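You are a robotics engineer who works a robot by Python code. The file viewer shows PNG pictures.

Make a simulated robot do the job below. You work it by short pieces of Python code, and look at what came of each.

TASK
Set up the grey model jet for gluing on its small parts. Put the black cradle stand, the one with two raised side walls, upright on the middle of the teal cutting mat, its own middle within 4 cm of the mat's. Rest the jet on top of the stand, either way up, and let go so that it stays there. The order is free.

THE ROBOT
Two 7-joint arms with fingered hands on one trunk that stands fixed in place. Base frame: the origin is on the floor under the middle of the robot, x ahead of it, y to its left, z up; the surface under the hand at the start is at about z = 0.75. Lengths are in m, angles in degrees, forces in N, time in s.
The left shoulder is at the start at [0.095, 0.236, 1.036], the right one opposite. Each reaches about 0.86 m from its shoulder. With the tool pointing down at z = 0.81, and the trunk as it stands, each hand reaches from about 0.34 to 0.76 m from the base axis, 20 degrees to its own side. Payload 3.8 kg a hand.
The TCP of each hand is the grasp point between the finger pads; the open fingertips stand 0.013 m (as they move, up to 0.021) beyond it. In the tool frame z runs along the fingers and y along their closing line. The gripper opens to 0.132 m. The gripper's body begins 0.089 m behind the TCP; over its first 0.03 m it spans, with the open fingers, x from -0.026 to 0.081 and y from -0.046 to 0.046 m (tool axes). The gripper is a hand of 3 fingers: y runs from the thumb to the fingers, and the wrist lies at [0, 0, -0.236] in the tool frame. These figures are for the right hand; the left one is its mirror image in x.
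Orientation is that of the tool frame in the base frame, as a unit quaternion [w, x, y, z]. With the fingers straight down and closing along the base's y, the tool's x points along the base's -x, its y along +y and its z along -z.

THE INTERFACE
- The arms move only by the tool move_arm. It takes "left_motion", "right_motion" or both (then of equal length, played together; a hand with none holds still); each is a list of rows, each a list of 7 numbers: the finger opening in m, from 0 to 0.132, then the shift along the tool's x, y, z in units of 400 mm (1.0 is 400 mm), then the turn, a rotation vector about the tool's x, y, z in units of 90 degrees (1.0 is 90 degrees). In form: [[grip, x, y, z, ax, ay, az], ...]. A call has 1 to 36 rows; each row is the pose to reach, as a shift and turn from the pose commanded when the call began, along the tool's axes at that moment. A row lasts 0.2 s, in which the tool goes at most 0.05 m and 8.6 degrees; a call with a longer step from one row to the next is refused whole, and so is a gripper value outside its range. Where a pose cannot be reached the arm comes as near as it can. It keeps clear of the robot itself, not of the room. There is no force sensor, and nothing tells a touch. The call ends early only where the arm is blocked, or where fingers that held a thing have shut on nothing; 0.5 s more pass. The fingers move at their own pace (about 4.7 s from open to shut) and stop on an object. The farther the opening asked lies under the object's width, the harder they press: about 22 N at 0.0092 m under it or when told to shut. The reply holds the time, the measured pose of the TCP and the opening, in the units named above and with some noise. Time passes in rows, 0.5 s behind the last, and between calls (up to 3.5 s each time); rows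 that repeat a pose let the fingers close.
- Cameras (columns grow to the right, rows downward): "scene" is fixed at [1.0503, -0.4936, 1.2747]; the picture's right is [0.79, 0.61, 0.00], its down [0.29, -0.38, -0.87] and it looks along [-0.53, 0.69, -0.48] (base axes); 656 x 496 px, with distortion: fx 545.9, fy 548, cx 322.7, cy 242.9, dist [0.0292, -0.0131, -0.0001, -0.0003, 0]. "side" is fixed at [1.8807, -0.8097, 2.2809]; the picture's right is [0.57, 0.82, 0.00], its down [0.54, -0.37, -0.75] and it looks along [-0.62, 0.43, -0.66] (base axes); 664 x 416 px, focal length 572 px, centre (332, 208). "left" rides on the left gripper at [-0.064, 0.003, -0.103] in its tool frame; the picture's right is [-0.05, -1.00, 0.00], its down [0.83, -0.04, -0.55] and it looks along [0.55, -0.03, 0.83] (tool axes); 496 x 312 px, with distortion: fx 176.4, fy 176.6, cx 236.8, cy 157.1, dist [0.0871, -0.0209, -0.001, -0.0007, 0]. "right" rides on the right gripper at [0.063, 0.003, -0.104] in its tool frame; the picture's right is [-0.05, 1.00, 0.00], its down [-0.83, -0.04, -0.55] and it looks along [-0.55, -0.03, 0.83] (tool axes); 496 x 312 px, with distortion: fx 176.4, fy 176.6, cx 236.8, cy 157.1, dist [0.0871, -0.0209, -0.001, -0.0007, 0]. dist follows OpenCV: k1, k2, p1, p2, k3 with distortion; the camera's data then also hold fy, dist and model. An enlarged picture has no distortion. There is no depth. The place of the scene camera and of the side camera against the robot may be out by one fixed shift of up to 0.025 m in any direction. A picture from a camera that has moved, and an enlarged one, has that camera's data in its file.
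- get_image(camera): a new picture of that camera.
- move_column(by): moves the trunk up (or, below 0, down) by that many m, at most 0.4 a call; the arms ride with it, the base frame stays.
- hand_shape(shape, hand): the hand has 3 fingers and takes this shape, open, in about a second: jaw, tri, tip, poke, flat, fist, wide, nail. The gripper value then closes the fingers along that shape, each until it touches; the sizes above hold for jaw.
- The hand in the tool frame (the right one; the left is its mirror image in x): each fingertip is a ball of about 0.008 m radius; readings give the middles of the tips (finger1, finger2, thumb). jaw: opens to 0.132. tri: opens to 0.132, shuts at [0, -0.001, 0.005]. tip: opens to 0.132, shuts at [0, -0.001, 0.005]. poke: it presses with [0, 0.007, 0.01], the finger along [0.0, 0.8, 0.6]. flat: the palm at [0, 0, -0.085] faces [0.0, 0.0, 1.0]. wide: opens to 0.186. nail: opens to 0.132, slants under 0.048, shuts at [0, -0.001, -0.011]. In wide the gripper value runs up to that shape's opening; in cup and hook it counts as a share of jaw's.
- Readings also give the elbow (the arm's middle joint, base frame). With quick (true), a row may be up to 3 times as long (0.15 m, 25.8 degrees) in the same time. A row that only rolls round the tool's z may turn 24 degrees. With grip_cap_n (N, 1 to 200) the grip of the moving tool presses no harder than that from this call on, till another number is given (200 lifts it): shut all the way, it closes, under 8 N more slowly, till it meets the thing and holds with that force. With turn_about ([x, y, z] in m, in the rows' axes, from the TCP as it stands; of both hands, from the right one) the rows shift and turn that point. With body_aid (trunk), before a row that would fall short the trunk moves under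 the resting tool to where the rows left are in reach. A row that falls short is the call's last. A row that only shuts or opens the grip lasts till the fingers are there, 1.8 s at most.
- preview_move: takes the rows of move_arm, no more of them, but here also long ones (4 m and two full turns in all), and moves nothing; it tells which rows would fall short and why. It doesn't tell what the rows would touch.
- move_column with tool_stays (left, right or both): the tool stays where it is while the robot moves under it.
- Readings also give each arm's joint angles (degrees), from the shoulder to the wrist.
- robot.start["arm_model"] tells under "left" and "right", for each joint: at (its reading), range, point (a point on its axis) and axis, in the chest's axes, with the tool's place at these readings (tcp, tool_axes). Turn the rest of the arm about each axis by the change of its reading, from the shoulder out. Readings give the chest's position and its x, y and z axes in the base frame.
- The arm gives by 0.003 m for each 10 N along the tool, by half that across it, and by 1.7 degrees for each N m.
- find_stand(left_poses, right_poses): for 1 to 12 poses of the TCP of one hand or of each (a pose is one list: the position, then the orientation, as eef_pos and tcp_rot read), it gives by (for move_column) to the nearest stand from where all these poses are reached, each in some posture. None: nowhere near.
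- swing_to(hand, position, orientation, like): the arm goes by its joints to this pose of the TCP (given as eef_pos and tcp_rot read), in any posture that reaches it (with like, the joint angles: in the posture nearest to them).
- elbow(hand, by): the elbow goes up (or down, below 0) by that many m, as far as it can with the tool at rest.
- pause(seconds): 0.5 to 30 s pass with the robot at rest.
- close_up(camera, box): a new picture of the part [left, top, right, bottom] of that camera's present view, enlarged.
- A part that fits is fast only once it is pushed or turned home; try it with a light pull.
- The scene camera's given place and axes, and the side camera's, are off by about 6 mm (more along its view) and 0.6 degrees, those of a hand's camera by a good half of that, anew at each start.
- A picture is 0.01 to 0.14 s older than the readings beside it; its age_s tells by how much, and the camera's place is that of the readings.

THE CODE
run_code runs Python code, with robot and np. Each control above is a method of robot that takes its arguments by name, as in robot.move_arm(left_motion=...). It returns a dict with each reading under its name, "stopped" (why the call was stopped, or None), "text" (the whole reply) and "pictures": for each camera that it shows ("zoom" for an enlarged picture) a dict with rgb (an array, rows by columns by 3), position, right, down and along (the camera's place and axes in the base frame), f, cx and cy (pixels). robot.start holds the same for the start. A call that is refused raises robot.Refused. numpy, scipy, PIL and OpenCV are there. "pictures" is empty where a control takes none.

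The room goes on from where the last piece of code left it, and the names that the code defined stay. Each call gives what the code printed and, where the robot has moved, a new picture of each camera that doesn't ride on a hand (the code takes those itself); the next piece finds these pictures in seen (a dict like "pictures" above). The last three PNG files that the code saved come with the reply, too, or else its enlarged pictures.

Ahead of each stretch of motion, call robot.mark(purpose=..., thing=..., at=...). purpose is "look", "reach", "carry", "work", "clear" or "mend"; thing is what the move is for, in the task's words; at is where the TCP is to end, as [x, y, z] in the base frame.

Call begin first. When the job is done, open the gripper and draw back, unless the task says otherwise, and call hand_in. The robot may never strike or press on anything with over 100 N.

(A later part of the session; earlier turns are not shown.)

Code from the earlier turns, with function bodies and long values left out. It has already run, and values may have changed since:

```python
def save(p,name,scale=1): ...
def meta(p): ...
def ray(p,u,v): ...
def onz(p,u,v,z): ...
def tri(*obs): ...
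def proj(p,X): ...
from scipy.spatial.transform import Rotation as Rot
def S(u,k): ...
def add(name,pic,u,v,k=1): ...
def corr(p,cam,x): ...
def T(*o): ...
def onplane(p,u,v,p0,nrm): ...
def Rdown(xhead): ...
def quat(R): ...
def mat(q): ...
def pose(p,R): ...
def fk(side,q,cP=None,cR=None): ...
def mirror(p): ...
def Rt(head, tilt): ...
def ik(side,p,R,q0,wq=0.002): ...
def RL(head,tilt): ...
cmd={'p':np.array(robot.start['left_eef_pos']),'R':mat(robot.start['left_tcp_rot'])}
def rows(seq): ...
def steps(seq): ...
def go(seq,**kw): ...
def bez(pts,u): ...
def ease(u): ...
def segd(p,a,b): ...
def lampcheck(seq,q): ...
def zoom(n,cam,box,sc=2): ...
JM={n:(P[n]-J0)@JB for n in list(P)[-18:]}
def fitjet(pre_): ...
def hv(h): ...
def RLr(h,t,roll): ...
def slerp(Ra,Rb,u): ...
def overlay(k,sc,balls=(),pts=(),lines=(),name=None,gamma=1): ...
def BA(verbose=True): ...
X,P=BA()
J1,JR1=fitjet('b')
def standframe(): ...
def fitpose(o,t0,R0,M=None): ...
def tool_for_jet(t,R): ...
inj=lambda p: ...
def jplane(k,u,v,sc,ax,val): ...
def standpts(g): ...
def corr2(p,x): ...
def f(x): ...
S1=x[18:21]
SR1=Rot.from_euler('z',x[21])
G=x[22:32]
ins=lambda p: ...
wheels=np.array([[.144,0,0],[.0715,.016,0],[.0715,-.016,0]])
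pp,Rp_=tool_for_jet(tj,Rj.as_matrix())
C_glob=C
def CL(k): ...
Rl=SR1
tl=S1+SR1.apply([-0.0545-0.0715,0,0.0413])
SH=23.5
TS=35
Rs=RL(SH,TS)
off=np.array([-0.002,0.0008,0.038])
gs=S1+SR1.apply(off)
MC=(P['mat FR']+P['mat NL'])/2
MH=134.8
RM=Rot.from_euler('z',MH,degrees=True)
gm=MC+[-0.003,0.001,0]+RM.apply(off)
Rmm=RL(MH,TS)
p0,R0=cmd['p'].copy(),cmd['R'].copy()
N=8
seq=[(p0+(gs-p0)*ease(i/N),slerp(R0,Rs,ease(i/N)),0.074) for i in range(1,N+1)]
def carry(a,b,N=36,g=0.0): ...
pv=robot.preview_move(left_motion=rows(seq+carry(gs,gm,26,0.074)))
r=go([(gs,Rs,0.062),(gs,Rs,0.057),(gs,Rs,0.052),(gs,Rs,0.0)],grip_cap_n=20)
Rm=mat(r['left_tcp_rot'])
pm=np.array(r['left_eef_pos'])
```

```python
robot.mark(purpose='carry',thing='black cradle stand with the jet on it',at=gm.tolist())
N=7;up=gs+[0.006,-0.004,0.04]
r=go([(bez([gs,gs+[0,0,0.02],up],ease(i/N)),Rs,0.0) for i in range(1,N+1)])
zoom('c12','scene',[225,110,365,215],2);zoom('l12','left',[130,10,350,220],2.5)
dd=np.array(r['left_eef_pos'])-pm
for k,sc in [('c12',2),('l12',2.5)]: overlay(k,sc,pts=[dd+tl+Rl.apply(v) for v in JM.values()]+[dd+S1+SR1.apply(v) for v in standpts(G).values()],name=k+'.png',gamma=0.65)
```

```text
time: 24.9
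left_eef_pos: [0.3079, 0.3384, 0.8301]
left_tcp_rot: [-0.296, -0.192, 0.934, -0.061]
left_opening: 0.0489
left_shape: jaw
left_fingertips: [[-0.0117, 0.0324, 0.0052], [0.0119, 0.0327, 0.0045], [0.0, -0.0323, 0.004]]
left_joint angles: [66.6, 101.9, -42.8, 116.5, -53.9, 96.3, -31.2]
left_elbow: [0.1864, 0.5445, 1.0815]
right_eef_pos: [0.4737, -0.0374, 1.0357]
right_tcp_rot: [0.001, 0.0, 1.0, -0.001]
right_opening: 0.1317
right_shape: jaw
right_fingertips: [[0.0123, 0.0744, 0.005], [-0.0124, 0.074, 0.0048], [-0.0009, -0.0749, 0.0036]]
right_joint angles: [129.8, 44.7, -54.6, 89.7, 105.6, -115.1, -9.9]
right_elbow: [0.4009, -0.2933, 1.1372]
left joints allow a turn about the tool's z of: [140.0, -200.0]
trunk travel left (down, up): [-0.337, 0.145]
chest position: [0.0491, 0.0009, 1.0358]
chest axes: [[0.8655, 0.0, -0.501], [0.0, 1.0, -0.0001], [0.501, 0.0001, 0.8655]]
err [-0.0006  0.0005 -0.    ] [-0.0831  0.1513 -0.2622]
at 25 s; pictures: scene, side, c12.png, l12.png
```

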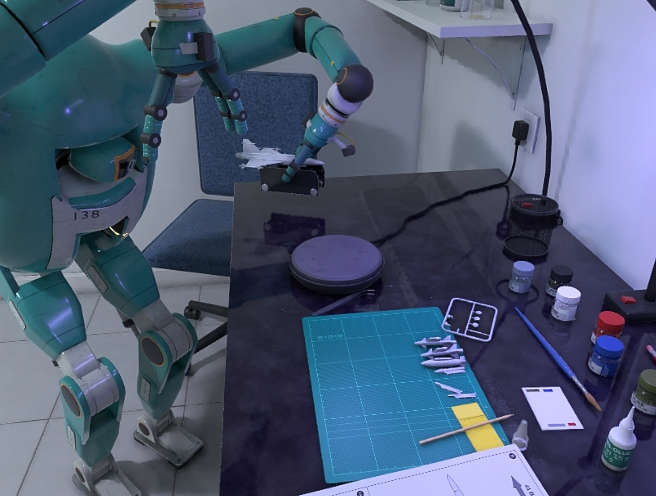

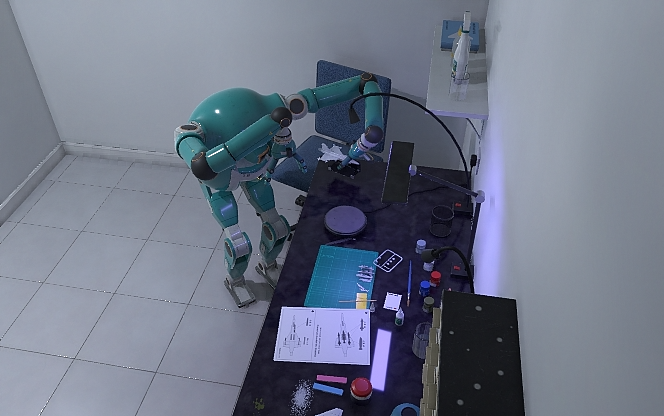

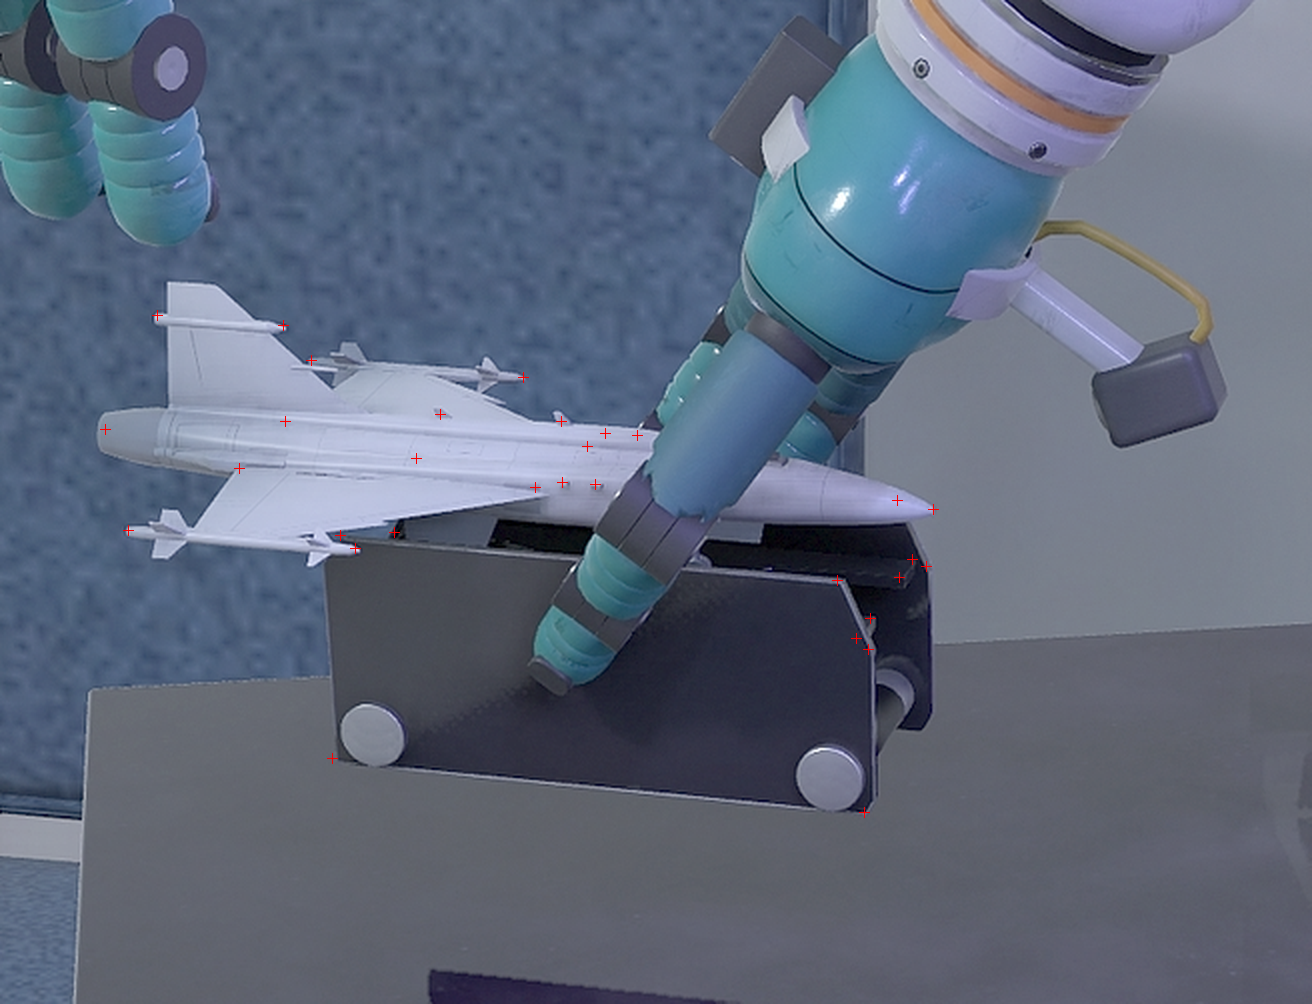

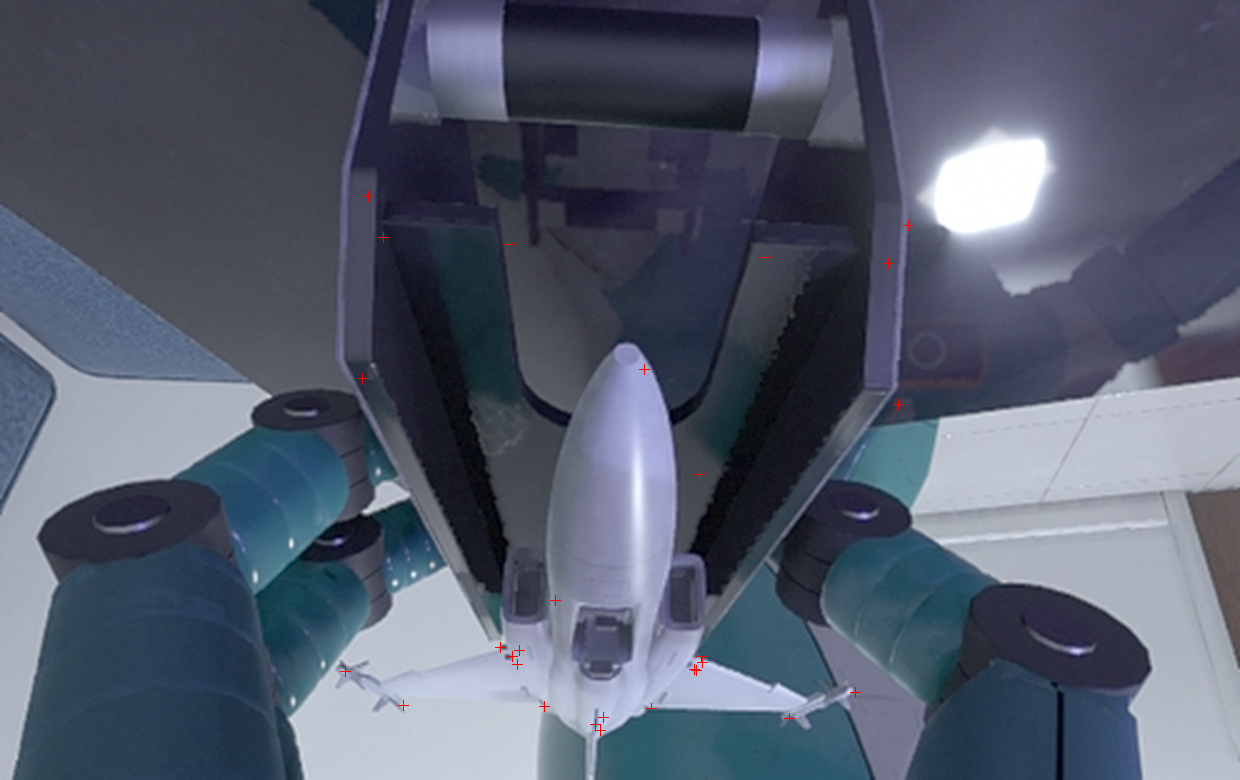

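```python
hov=gm+[0,0,0.016];N=34;a=cmd['p'].copy()
seq=[(bez([a,a+[0.04,-0.03,0.035],[0.54,0.17,0.862],hov+[-0.06,0.042,0.05],hov+[-0.002,0.001,0.03],hov],ease(i/N)),RL(SH+(MH-SH)*ease(i/(N-4)),TS),0.0) for i in range(1,N+1)]
print(steps(seq).round(3));d=lampcheck(seq,r['left_joint angles']);print(d.min())
print(np.array([[np.linalg.norm(s[0][:2]-[0.556,0.169]),s[0][2]-0.039] for s in seq]).T.round(3))
pv=robot.preview_move(left_motion=rows(seq));print(pv['text'])
okz=all(s[0][2]-0.039>0.80 for s in seq if np.linalg.norm(s[0][:2]-[0.556,0.169])<0.18)
if d.min()>0.105 and okz and 'every row' in pv['text']:
    r=go(seq)
    C=C_glob
    zoom('c13','scene',[290,240,540,496],2);zoom('l13','left',[130,10,350,220],2.5);zoom('s13','side',[295,230,395,320],2)
```

```text
[[0.001 0.002 0.004 0.006 0.009 0.012 0.015 0.019 0.023 0.027 0.03  0.033
  0.035 0.037 0.038 0.038 0.037 0.035 0.032 0.029 0.026 0.022 0.019 0.015
  0.012 0.01  0.007 0.006 0.004 0.003 0.003 0.002 0.001 0.   ]
 [0.363 1.055 1.698 2.292 2.836 3.331 3.776 4.172 4.518 4.815 5.062 5.26
  5.408 5.507 5.557 5.557 5.507 5.408 5.26  5.062 4.815 4.518 4.172 3.776
  3.331 2.836 2.292 1.698 1.055 0.363 0.    0.    0.    0.   ]]
0.175
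[[0.299 0.297 0.293 0.287 0.279 0.268 0.253 0.234 0.211 0.184 0.154 0.121
  0.086 0.049 0.014 0.028 0.064 0.098 0.13  0.159 0.185 0.207 0.226 0.241
  0.252 0.261 0.268 0.272 0.275 0.276 0.277 0.278 0.278 0.278]
 [0.792 0.793 0.795 0.797 0.8   0.803 0.806 0.809 0.812 0.814 0.816 0.817
  0.818 0.818 0.817 0.817 0.815 0.813 0.811 0.808 0.805 0.802 0.798 0.794
  0.79  0.787 0.783 0.779 0.776 0.773 0.771 0.769 0.768 0.768]]
every row is in reach
left fingertips at the last pose, as now bent (base frame): [[0.748, -0.019, 0.796], [0.762, -0.034, 0.81], [0.8, 0.02, 0.804]]
time: 31.9
left_eef_pos: [0.7756, -0.0016, 0.8065]
left_tcp_rot: [0.116, 0.881, -0.367, 0.277]
left_opening: 0.0488
left_shape: jaw
left_fingertips: [[-0.0117, 0.0324, 0.0052], [0.0119, 0.0327, 0.0045], [0.0, -0.0323, 0.004]]
left_joint angles: [110.5, 29.1, -63.9, 40.2, -93.9, 56.3, 76.5]
left_elbow: [0.4169, 0.2375, 1.0015]
right_eef_pos: [0.4738, -0.0375, 1.0357]
right_tcp_rot: [0.001, 0.0, 1.0, -0.001]
right_opening: 0.1317
right_shape: jaw
right_fingertips: [[0.0123, 0.0744, 0.005], [-0.0124, 0.074, 0.0048], [-0.0009, -0.0749, 0.0036]]
right_joint angles: [129.9, 44.6, -54.5, 89.7, 105.6, -115.2, -9.8]
right_elbow: [0.4034, -0.2942, 1.1389]
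left joints allow a turn about the tool's z of: [250.0, -90.0]
trunk travel left (down, up): [-0.337, 0.145]
chest position: [0.049, -0.0003, 1.0362]
chest axes: [[0.865, 0.0, -0.5017], [0.0, 1.0, 0.0], [0.5017, 0.0, 0.865]]
err [-0.0002 -0.0004 -0.0002] [ 0.0039  0.0905 -0.0499]
at 32 s; pictures: scene, side, c13.png, l13.png, s13.png
```

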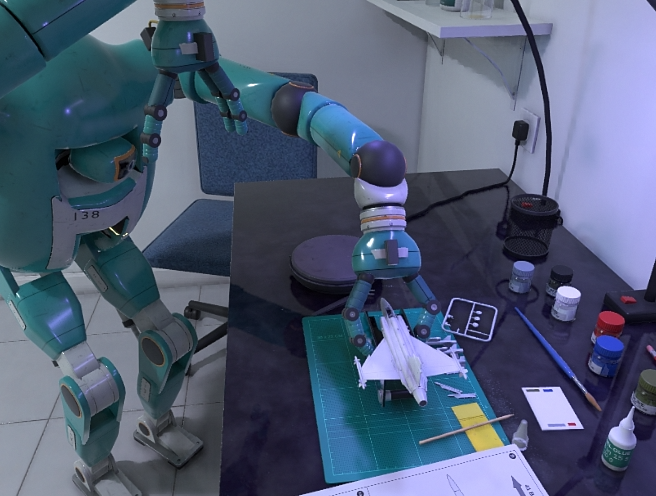

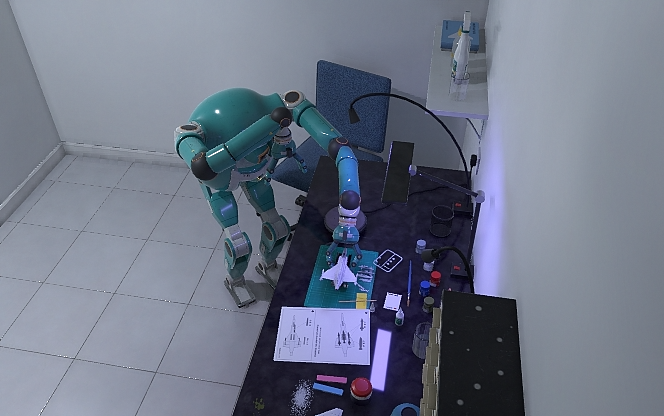

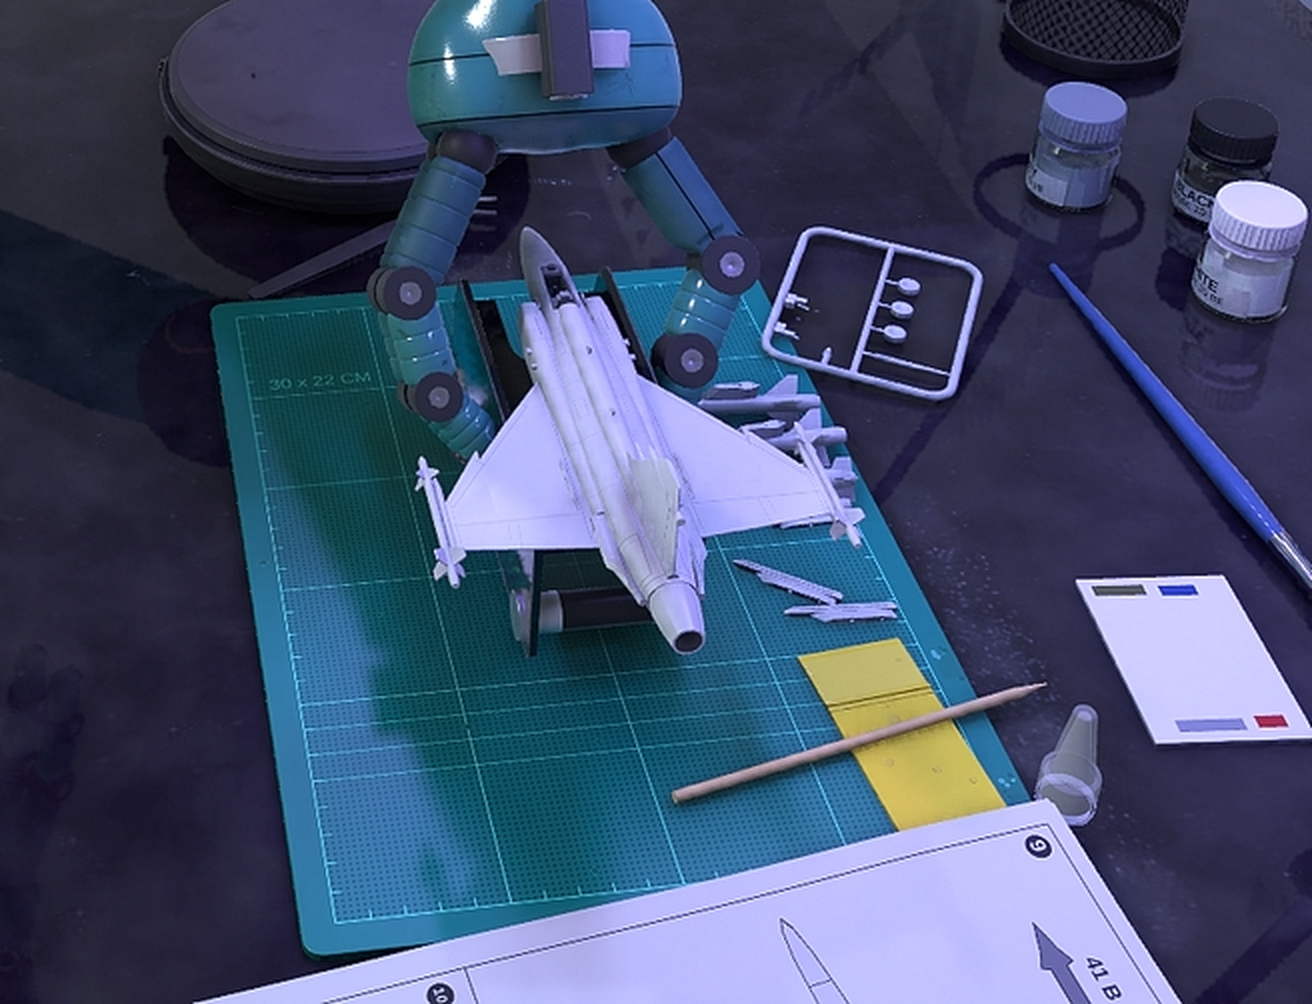

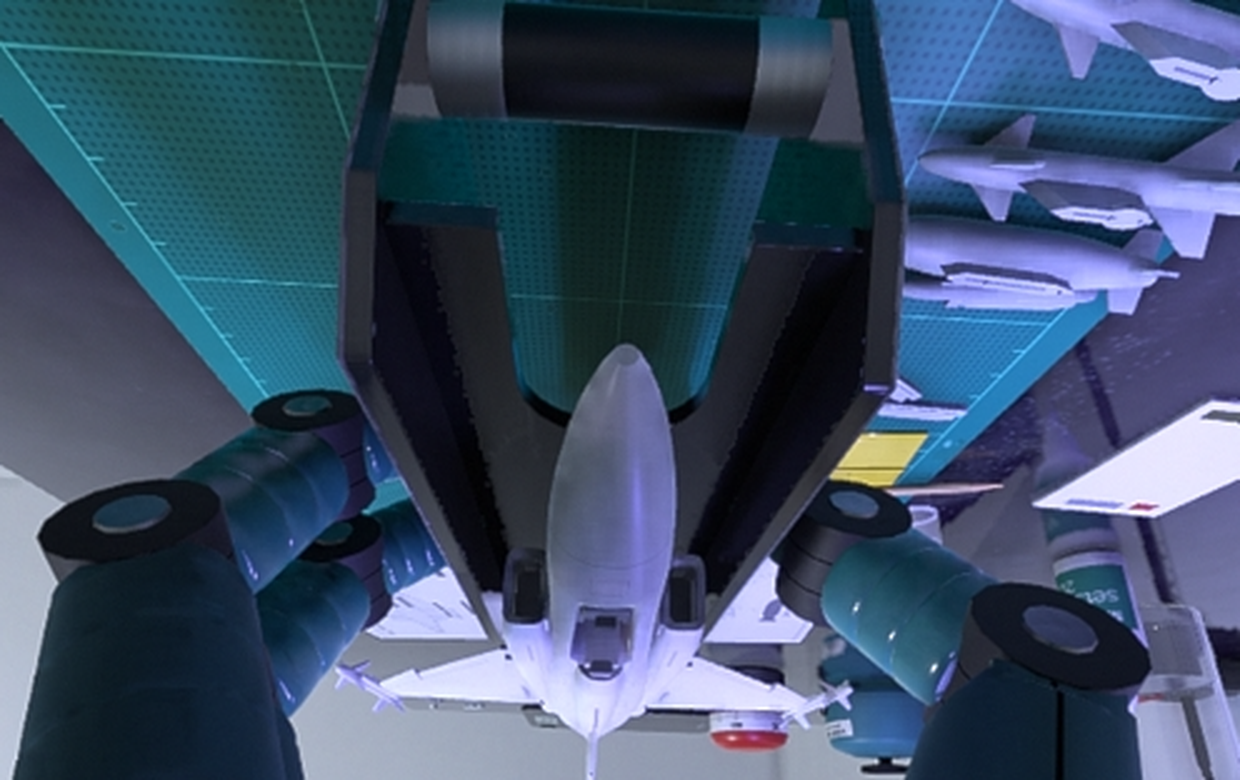

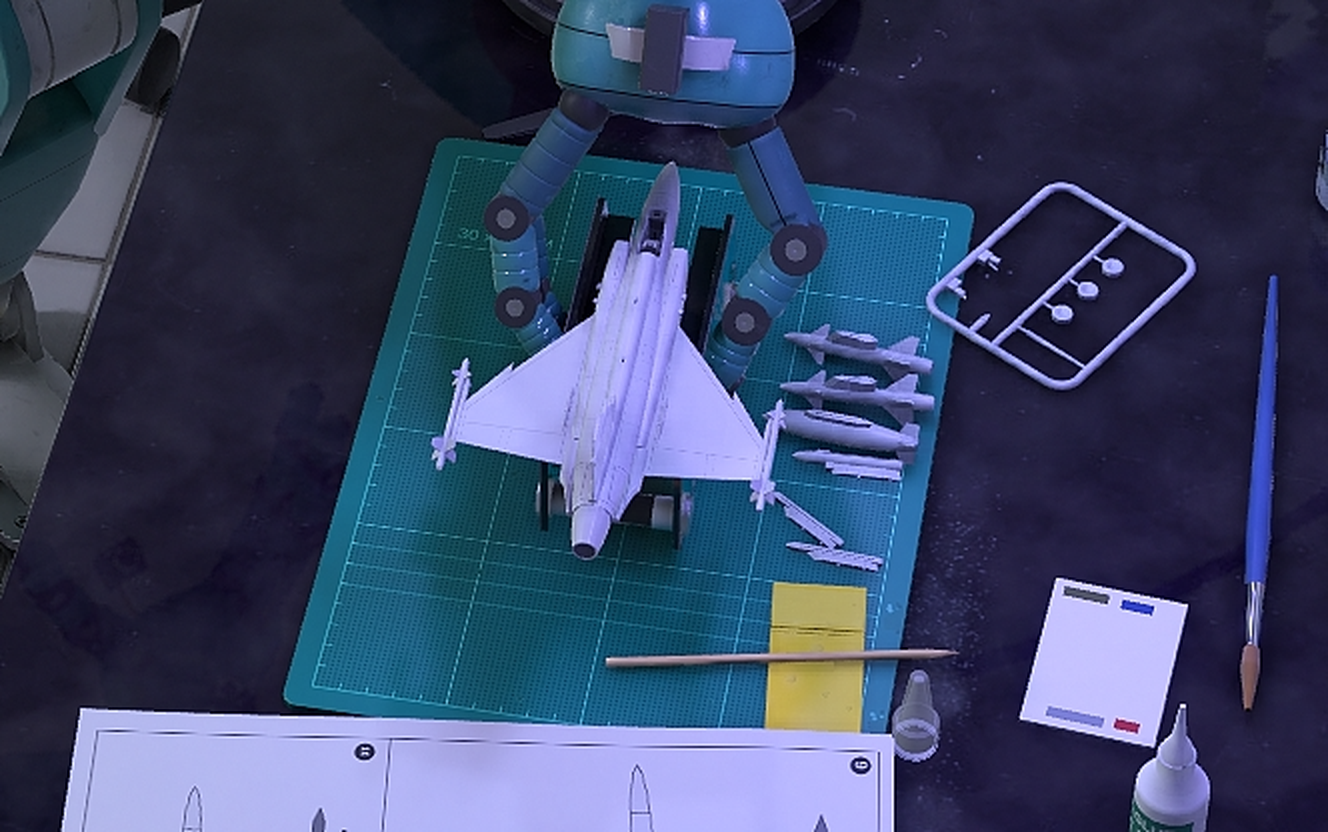

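```python
o=[]
for n,a,b in [('LmN',(420,457),(467,359)),('LmT',(455,585),(439,467)),('RmN',(796,423),(781,401)),('RmT',(858,543),(759,508)),('ant1',(589,351),(634,302)),('ant2',(613,412),(622,360)),('nose2',(525,228),(673,163)),('noz2',(688,641),(585,550))]:
    o+=[(n,'c13',*a,2),(n,'s13',*b,2)]
J5,JR5=fitpose(o,MC+RM.apply([-0.126,0,0.055]),RM)
wz=(J5+JR5.apply(wheels));print(wz,'gap',wz[:,2].mean()-0.0413-J1[2])
gap=float(np.clip(wz[:,2].mean()-0.0413-J1[2],0.0135,0.0155))
a=cmd['p'].copy();dn=a-[0,0,gap+0.0007];N=7
robot.mark(purpose='carry',thing='black cradle stand with the jet on it',at=dn.tolist())
r=go([(a+(dn-a)*ease(i/N),Rmm,0.0) for i in range(1,N+1)])
zoom('c14','scene',[335,300,485,420],2);zoom('l14','left',[130,10,350,220],2.5);zoom('r14','right',[220,155,310,215],2.5)
```

```text
pose [ 0.8655 -0.0905  0.8091] [135.2196   0.0263  -0.2115] res mm [0.4 0.1 0.2 0.1 0.2 0.7 0.5 0.5 0.1 0.7 0.3 0.3 0.4 0.4 0.2 0.6]
[[ 0.7632  0.0109  0.809 ]
 [ 0.8034 -0.0515  0.809 ]
 [ 0.826  -0.0288  0.8091]] gap 0.014755069671071763
time: 33.5
left_eef_pos: [0.7762, -0.0022, 0.7943]
left_tcp_rot: [0.116, 0.88, -0.366, 0.278]
left_opening: 0.0488
left_shape: jaw
left_fingertips: [[-0.0117, 0.0324, 0.0052], [0.0119, 0.0327, 0.0045], [0.0, -0.0323, 0.004]]
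left_joint angles: [109.4, 28.5, -64.0, 39.5, -94.0, 55.1, 75.9]
left_elbow: [0.4121, 0.2335, 0.9969]
right_eef_pos: [0.4736, -0.0375, 1.0358]
right_tcp_rot: [0.001, 0.0, 1.0, -0.001]
right_opening: 0.1317
right_shape: jaw
right_fingertips: [[0.0123, 0.0744, 0.005], [-0.0124, 0.074, 0.0048], [-0.0009, -0.0749, 0.0036]]
right_joint angles: [129.9, 44.6, -54.5, 89.7, 105.6, -115.2, -9.9]
right_elbow: [0.4034, -0.2942, 1.1389]
left joints allow a turn about the tool's z of: [240.0, -90.0]
trunk travel left (down, up): [-0.337, 0.145]
chest position: [0.0487, -0.0003, 1.0363]
chest axes: [[0.8652, 0.0, -0.5014], [0.0, 1.0, 0.0], [0.5014, 0.0, 0.8652]]
err [ 0.0004 -0.001   0.0031] [-0.0832 -0.029   0.0223]
at 34 s; pictures: scene, side, c14.png, l14.png, r14.png
```

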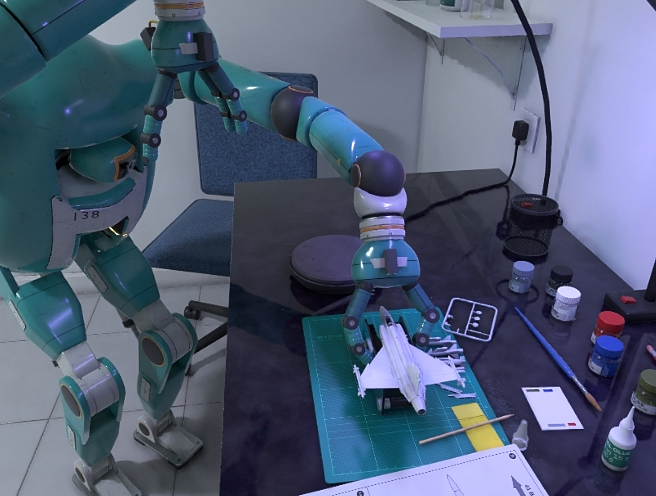

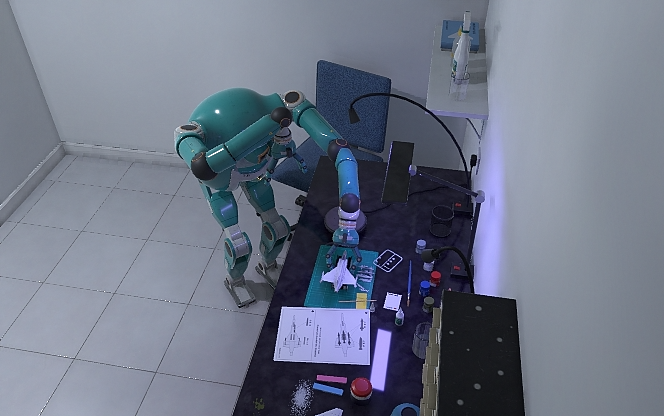

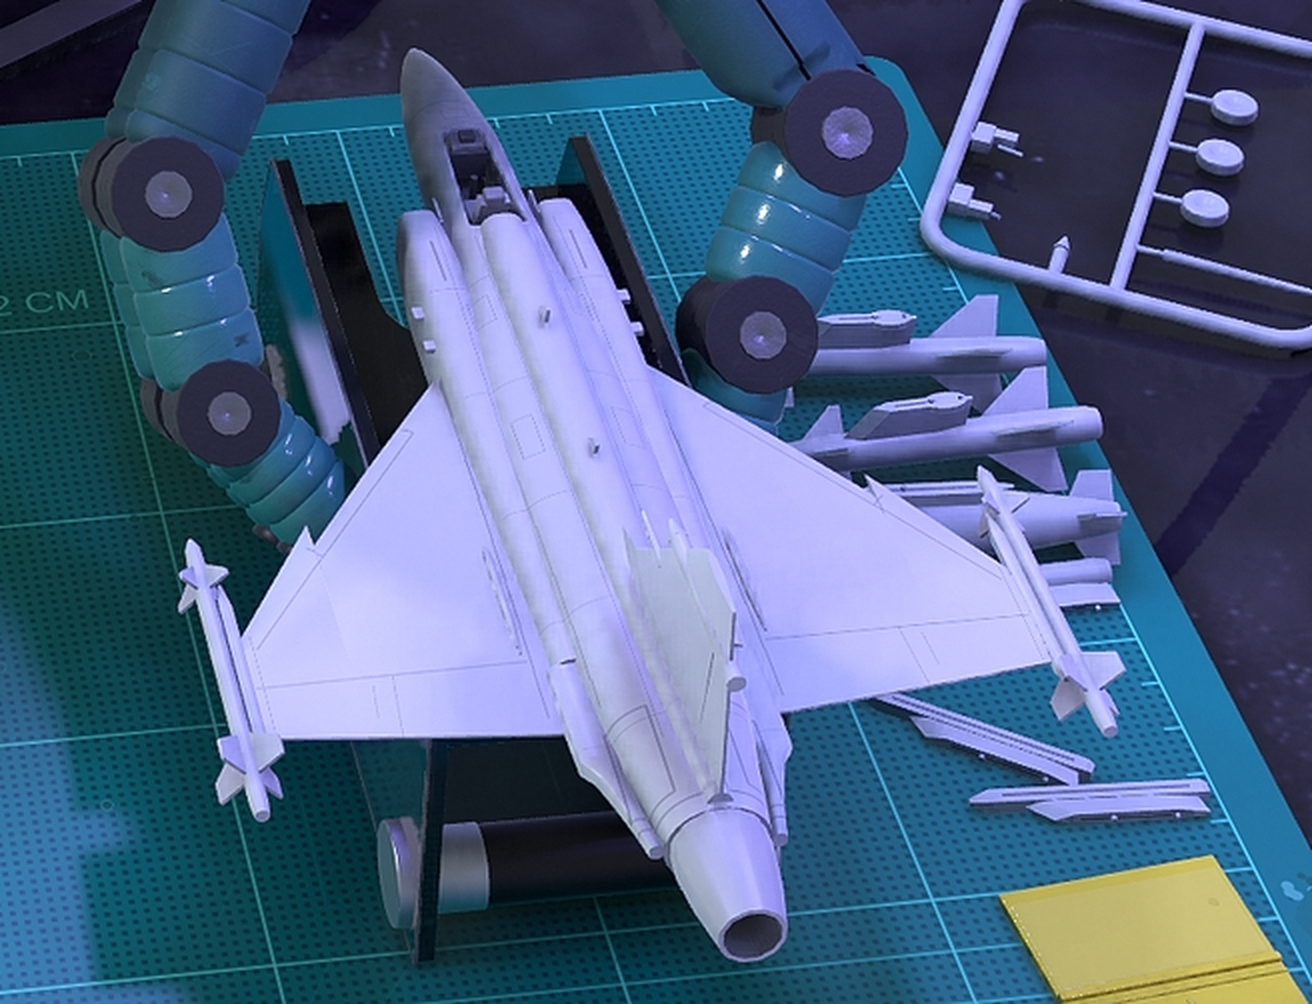

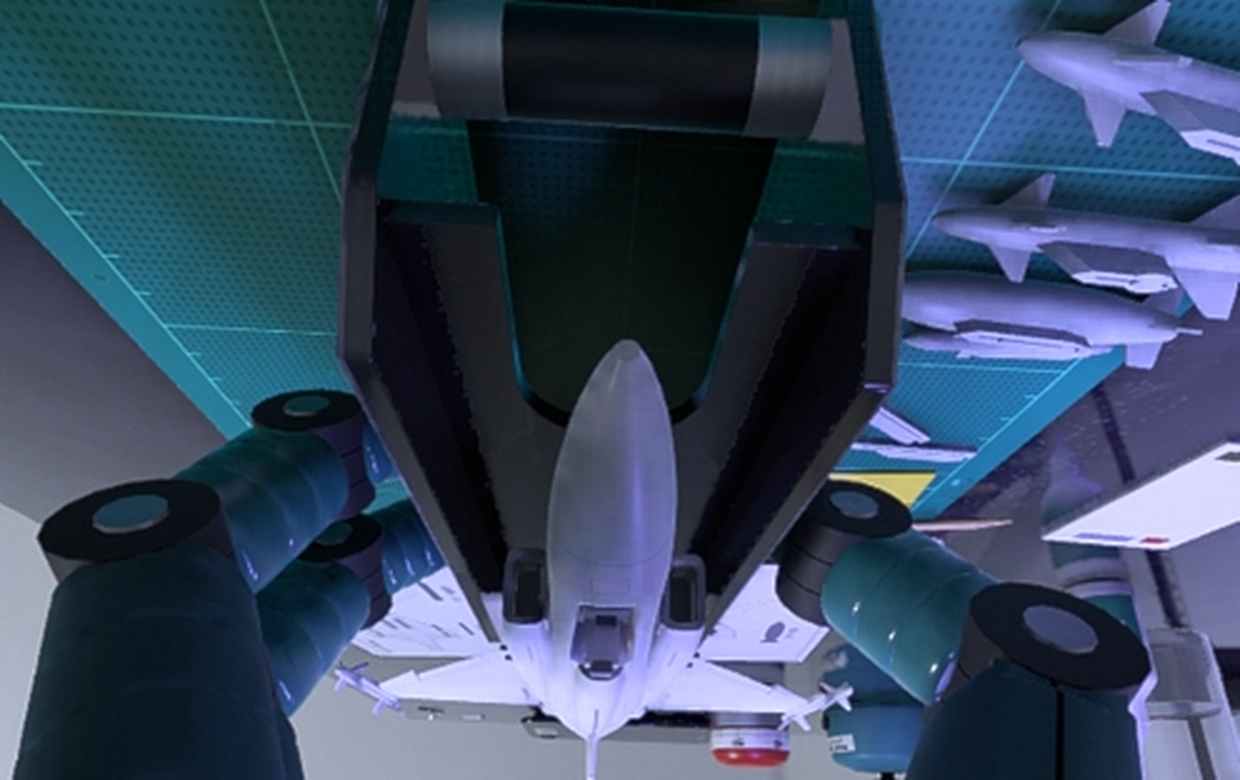

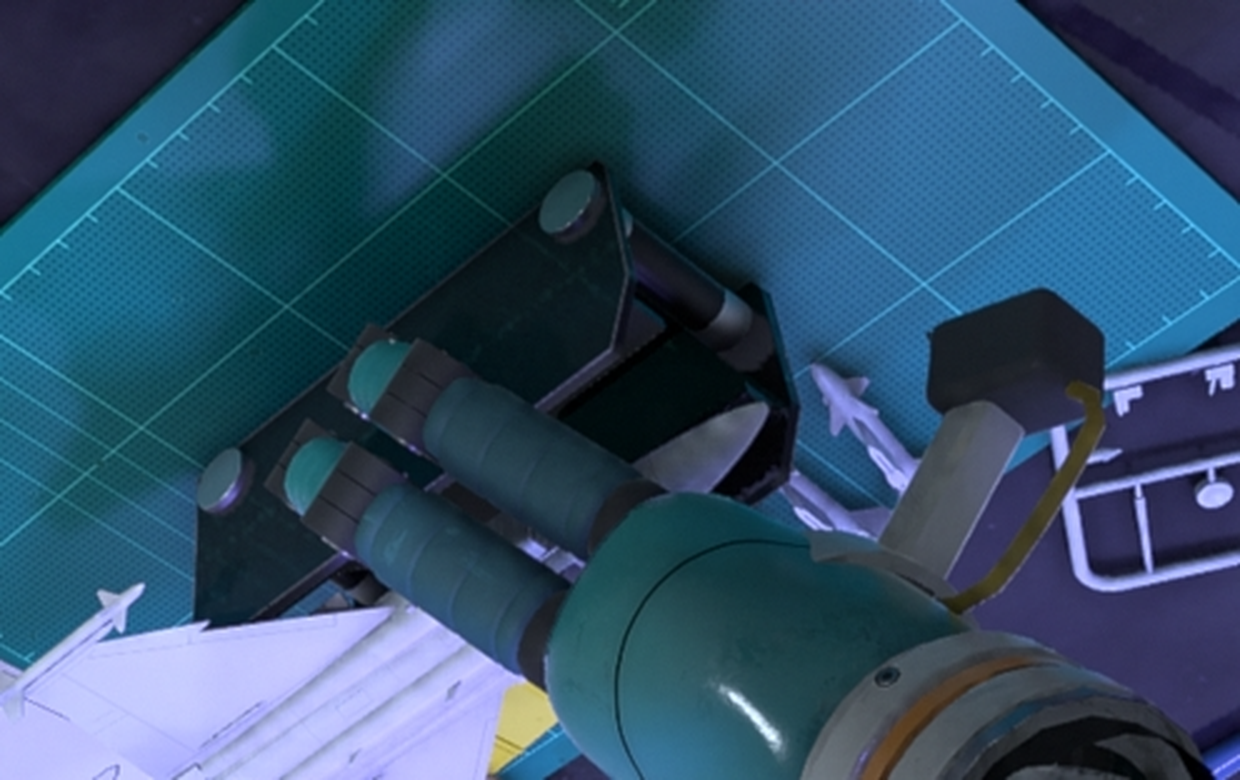

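```python
end=np.array([0.655,0.115,0.888]);N=11
seq=[(dn,Rmm,0.053),(dn,Rmm,0.059),(dn,Rmm,0.085)]
seq+=[(bez([dn,dn-Rmm[:,2]*0.06,dn-Rmm[:,2]*0.115,end],ease(i/N)),Rmm,min(0.132,0.085+0.0045*i)) for i in range(1,N+1)]
d=lampcheck(seq,r['left_joint angles']);print(d.min(),steps(seq).max(1))
if d.min()>0.11:
    robot.mark(purpose='clear',thing='black cradle stand with the jet on it',at=end.tolist())
    r=go(seq)
    zoom('c15','scene',[280,270,560,496],2);zoom('s15','side',[295,230,415,320],2);zoom('l15','left',[170,130,310,240],2.5)
```

```text
0.125 [0.0266 0.    ]
time: 38.0
left_eef_pos: [0.6531, 0.1149, 0.8886]
left_tcp_rot: [0.116, 0.88, -0.366, 0.278]
left_opening: 0.131
left_shape: jaw
left_fingertips: [[-0.0124, 0.0744, 0.0055], [0.0127, 0.074, 0.0054], [-0.0004, -0.0754, 0.0038]]
left_joint angles: [104.3, 65.5, -59.9, 94.5, -94.1, 63.0, 98.6]
left_elbow: [0.3569, 0.4281, 1.0417]
right_eef_pos: [0.4737, -0.0375, 1.0358]
right_tcp_rot: [0.001, 0.0, 1.0, -0.001]
right_opening: 0.1317
right_shape: jaw
right_fingertips: [[0.0123, 0.0744, 0.005], [-0.0124, 0.074, 0.0048], [-0.0009, -0.0749, 0.0036]]
right_joint angles: [129.9, 44.7, -54.5, 89.6, 105.6, -115.2, -9.9]
right_elbow: [0.4034, -0.2942, 1.1389]
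left joints allow a turn about the tool's z of: [270.0, -70.0]
trunk travel left (down, up): [-0.337, 0.145]
chest position: [0.0488, -0.0003, 1.0362]
chest axes: [[0.8652, 0.0, -0.5015], [0.0, 1.0, 0.0], [0.5015, 0.0, 0.8652]]
err [-0.0019 -0.0001  0.0006] [-0.0832 -0.029   0.0223]
at 38 s; pictures: scene, side, c15.png, s15.png, l15.png
```

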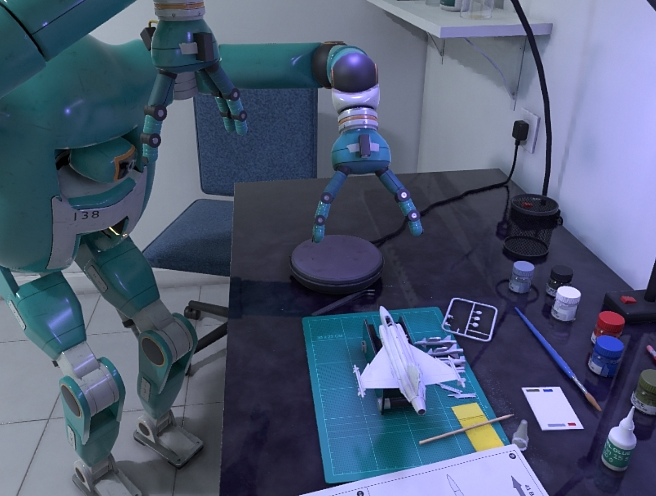

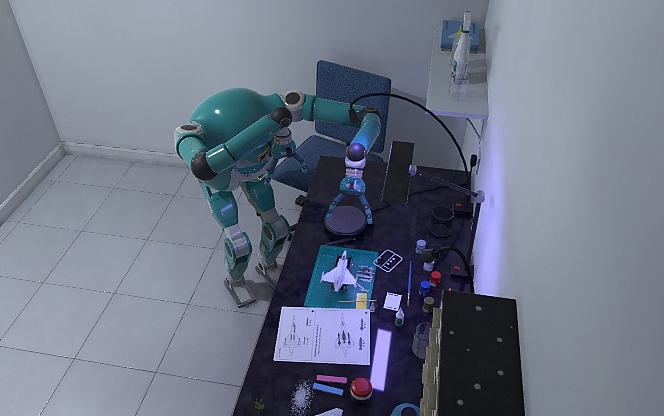

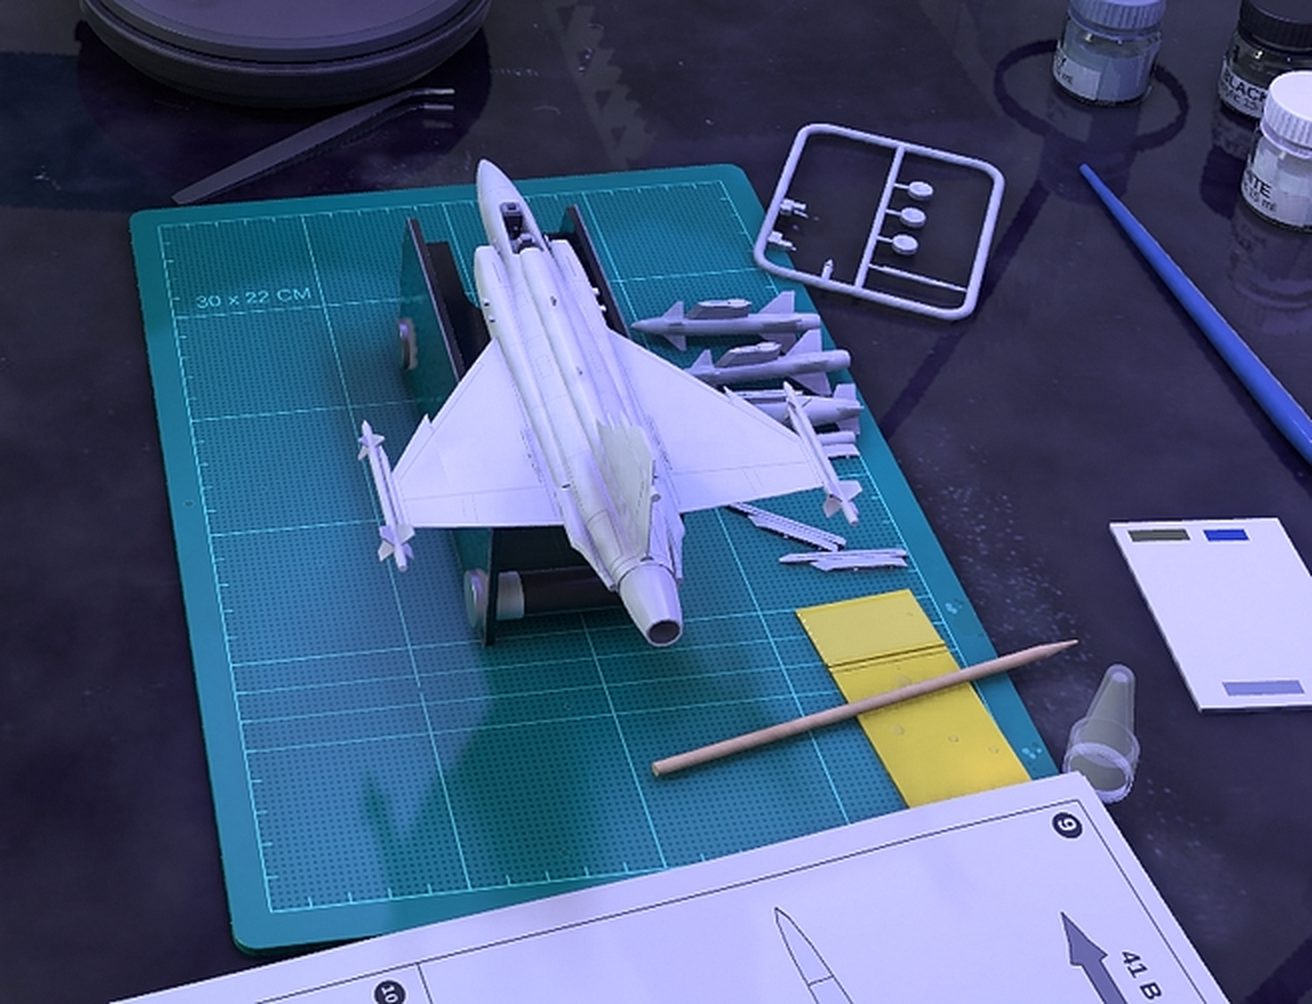

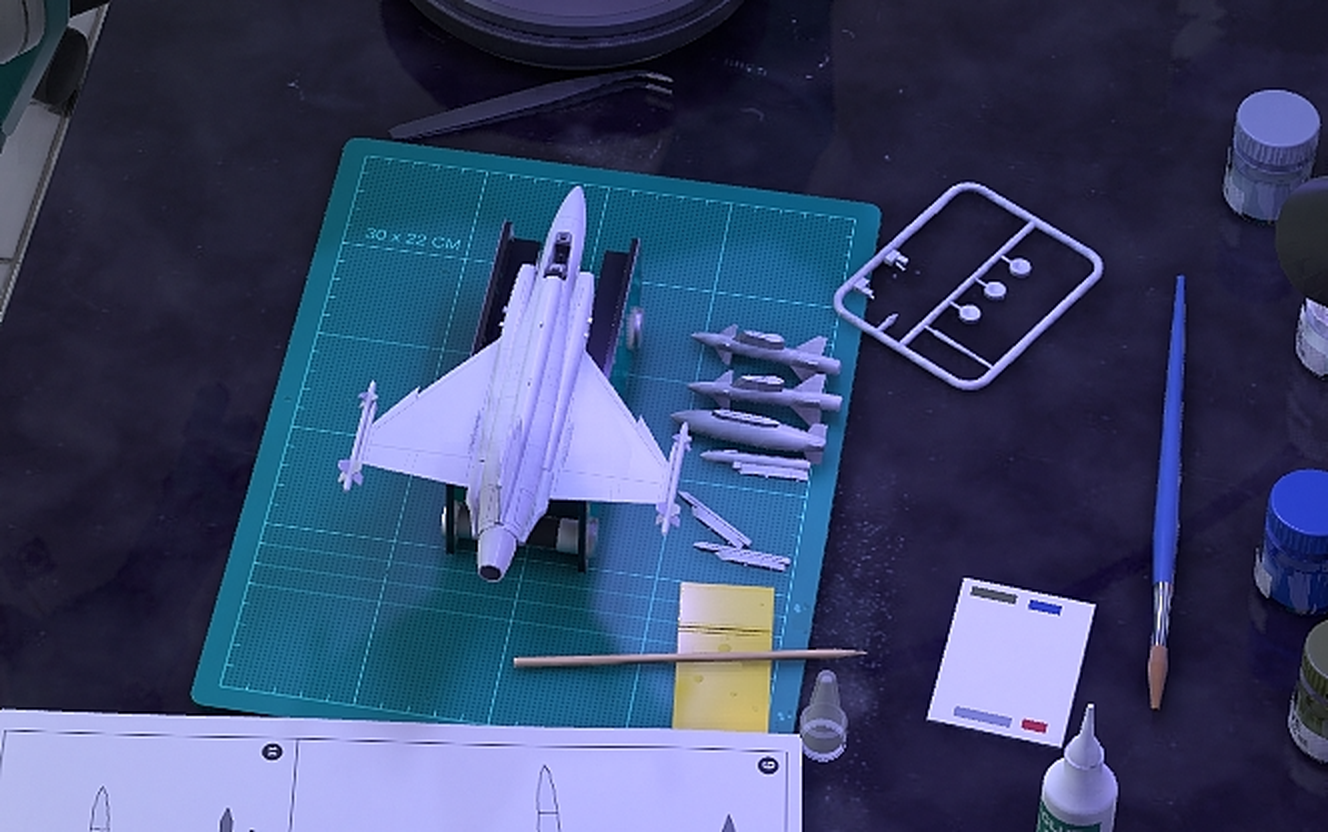

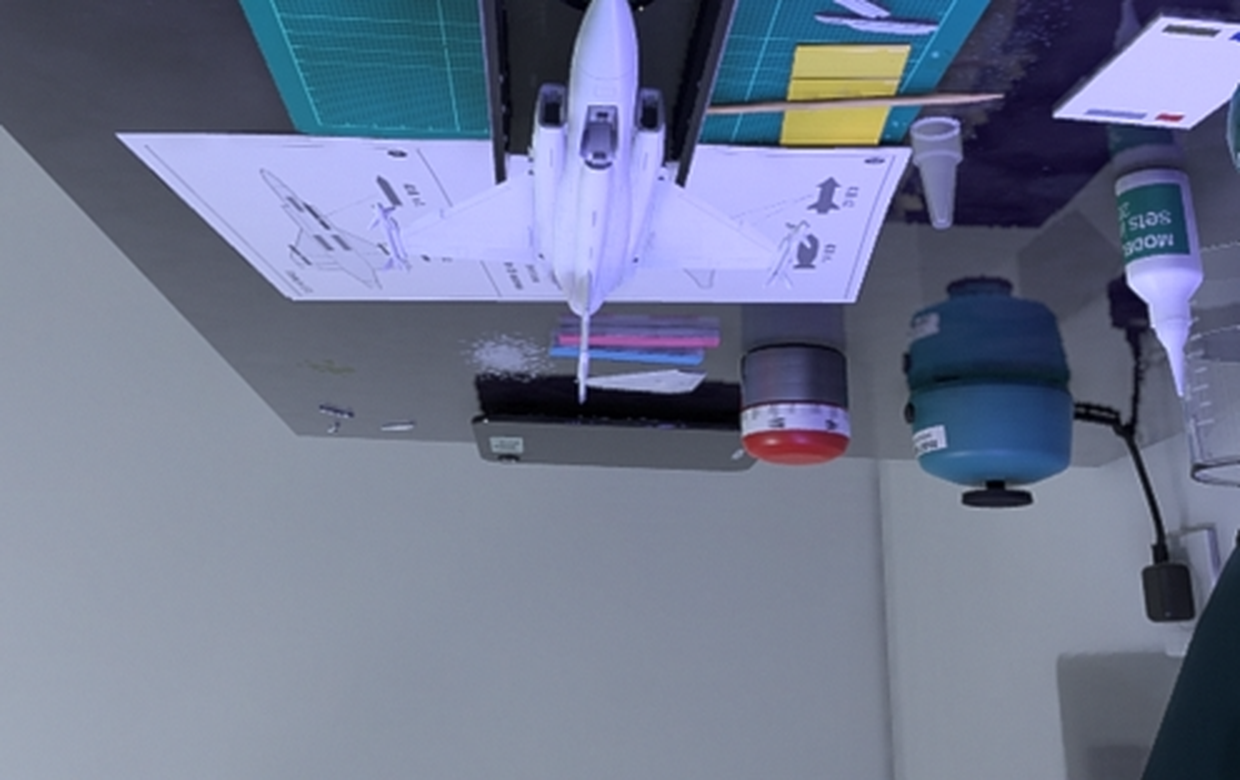

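```python
o=[]
for n,a,b in [('LmN',(365,420),(373,381)),('LmT',(403,567),(346,489)),('RmN',(786,382),(686,423)),('RmT',(855,520),(665,532)),('ant1',(554,301),(541,325)),('nose2',(484,160),(579,186)),('noz2',(665,632),(491,572))]:
    o+=[(n,'c15',*a,2),(n,'s15',*b,2)]
J6,JR6=fitpose(o,J5,JR5)
SP={k:np.array(v) for k,v in standpts(G).items()};SP['fBL']=SP['nBL']*[1,-1,1]
S6,SR6=fitpose([('fTR','c15',412,220,2),('fTR','s15',507,222,2),('nTR','c15',573,207,2),('nTR','s15',636,239,2),('fBL','c15',485,645,2),('fBL','s15',447,553,2),('nBL','s15',586,571,2)],MC,RM,SP)
print('stand offset from mat middle',S6-MC,'wheels on stand',SR6.inv().apply(J6+JR6.apply(wheels)-S6))
zoom('r16','right',[220,155,320,225],2.5);overlay('r16',2.5,name='r16.png',gamma=0.7)
```

```text
pose [ 0.8649 -0.0907  0.7964] [135.1656   0.1474  -0.0559] res mm [0.3 0.4 0.3 0.3 0.2 0.1 0.4 0.3 0.1 0.5 0.2 0.2 0.6 0.4]
pose [ 0.7758 -0.0022  0.7545] [134.8422   0.9447  -0.3944] res mm [0.7 0.6 0.5 0.8 0.  0.5 0.6]
stand offset from mat middle [-0.0021 -0.002   0.0018] wheels on stand [[ 0.0178 -0.0002  0.0418]
 [-0.0548  0.0154  0.0409]
 [-0.0547 -0.0166  0.0407]]
at 38 s; pictures: r16.png
```

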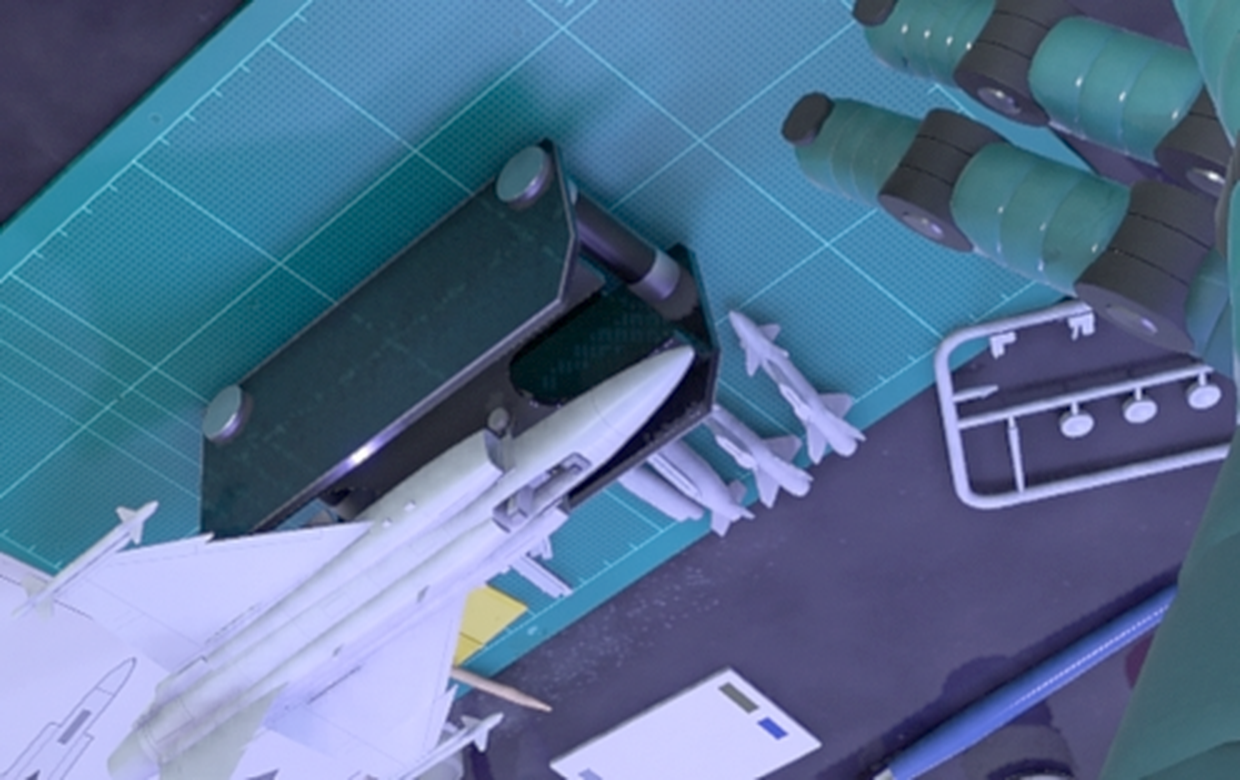

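Request:
hand_in()

```text
Handed in.
```

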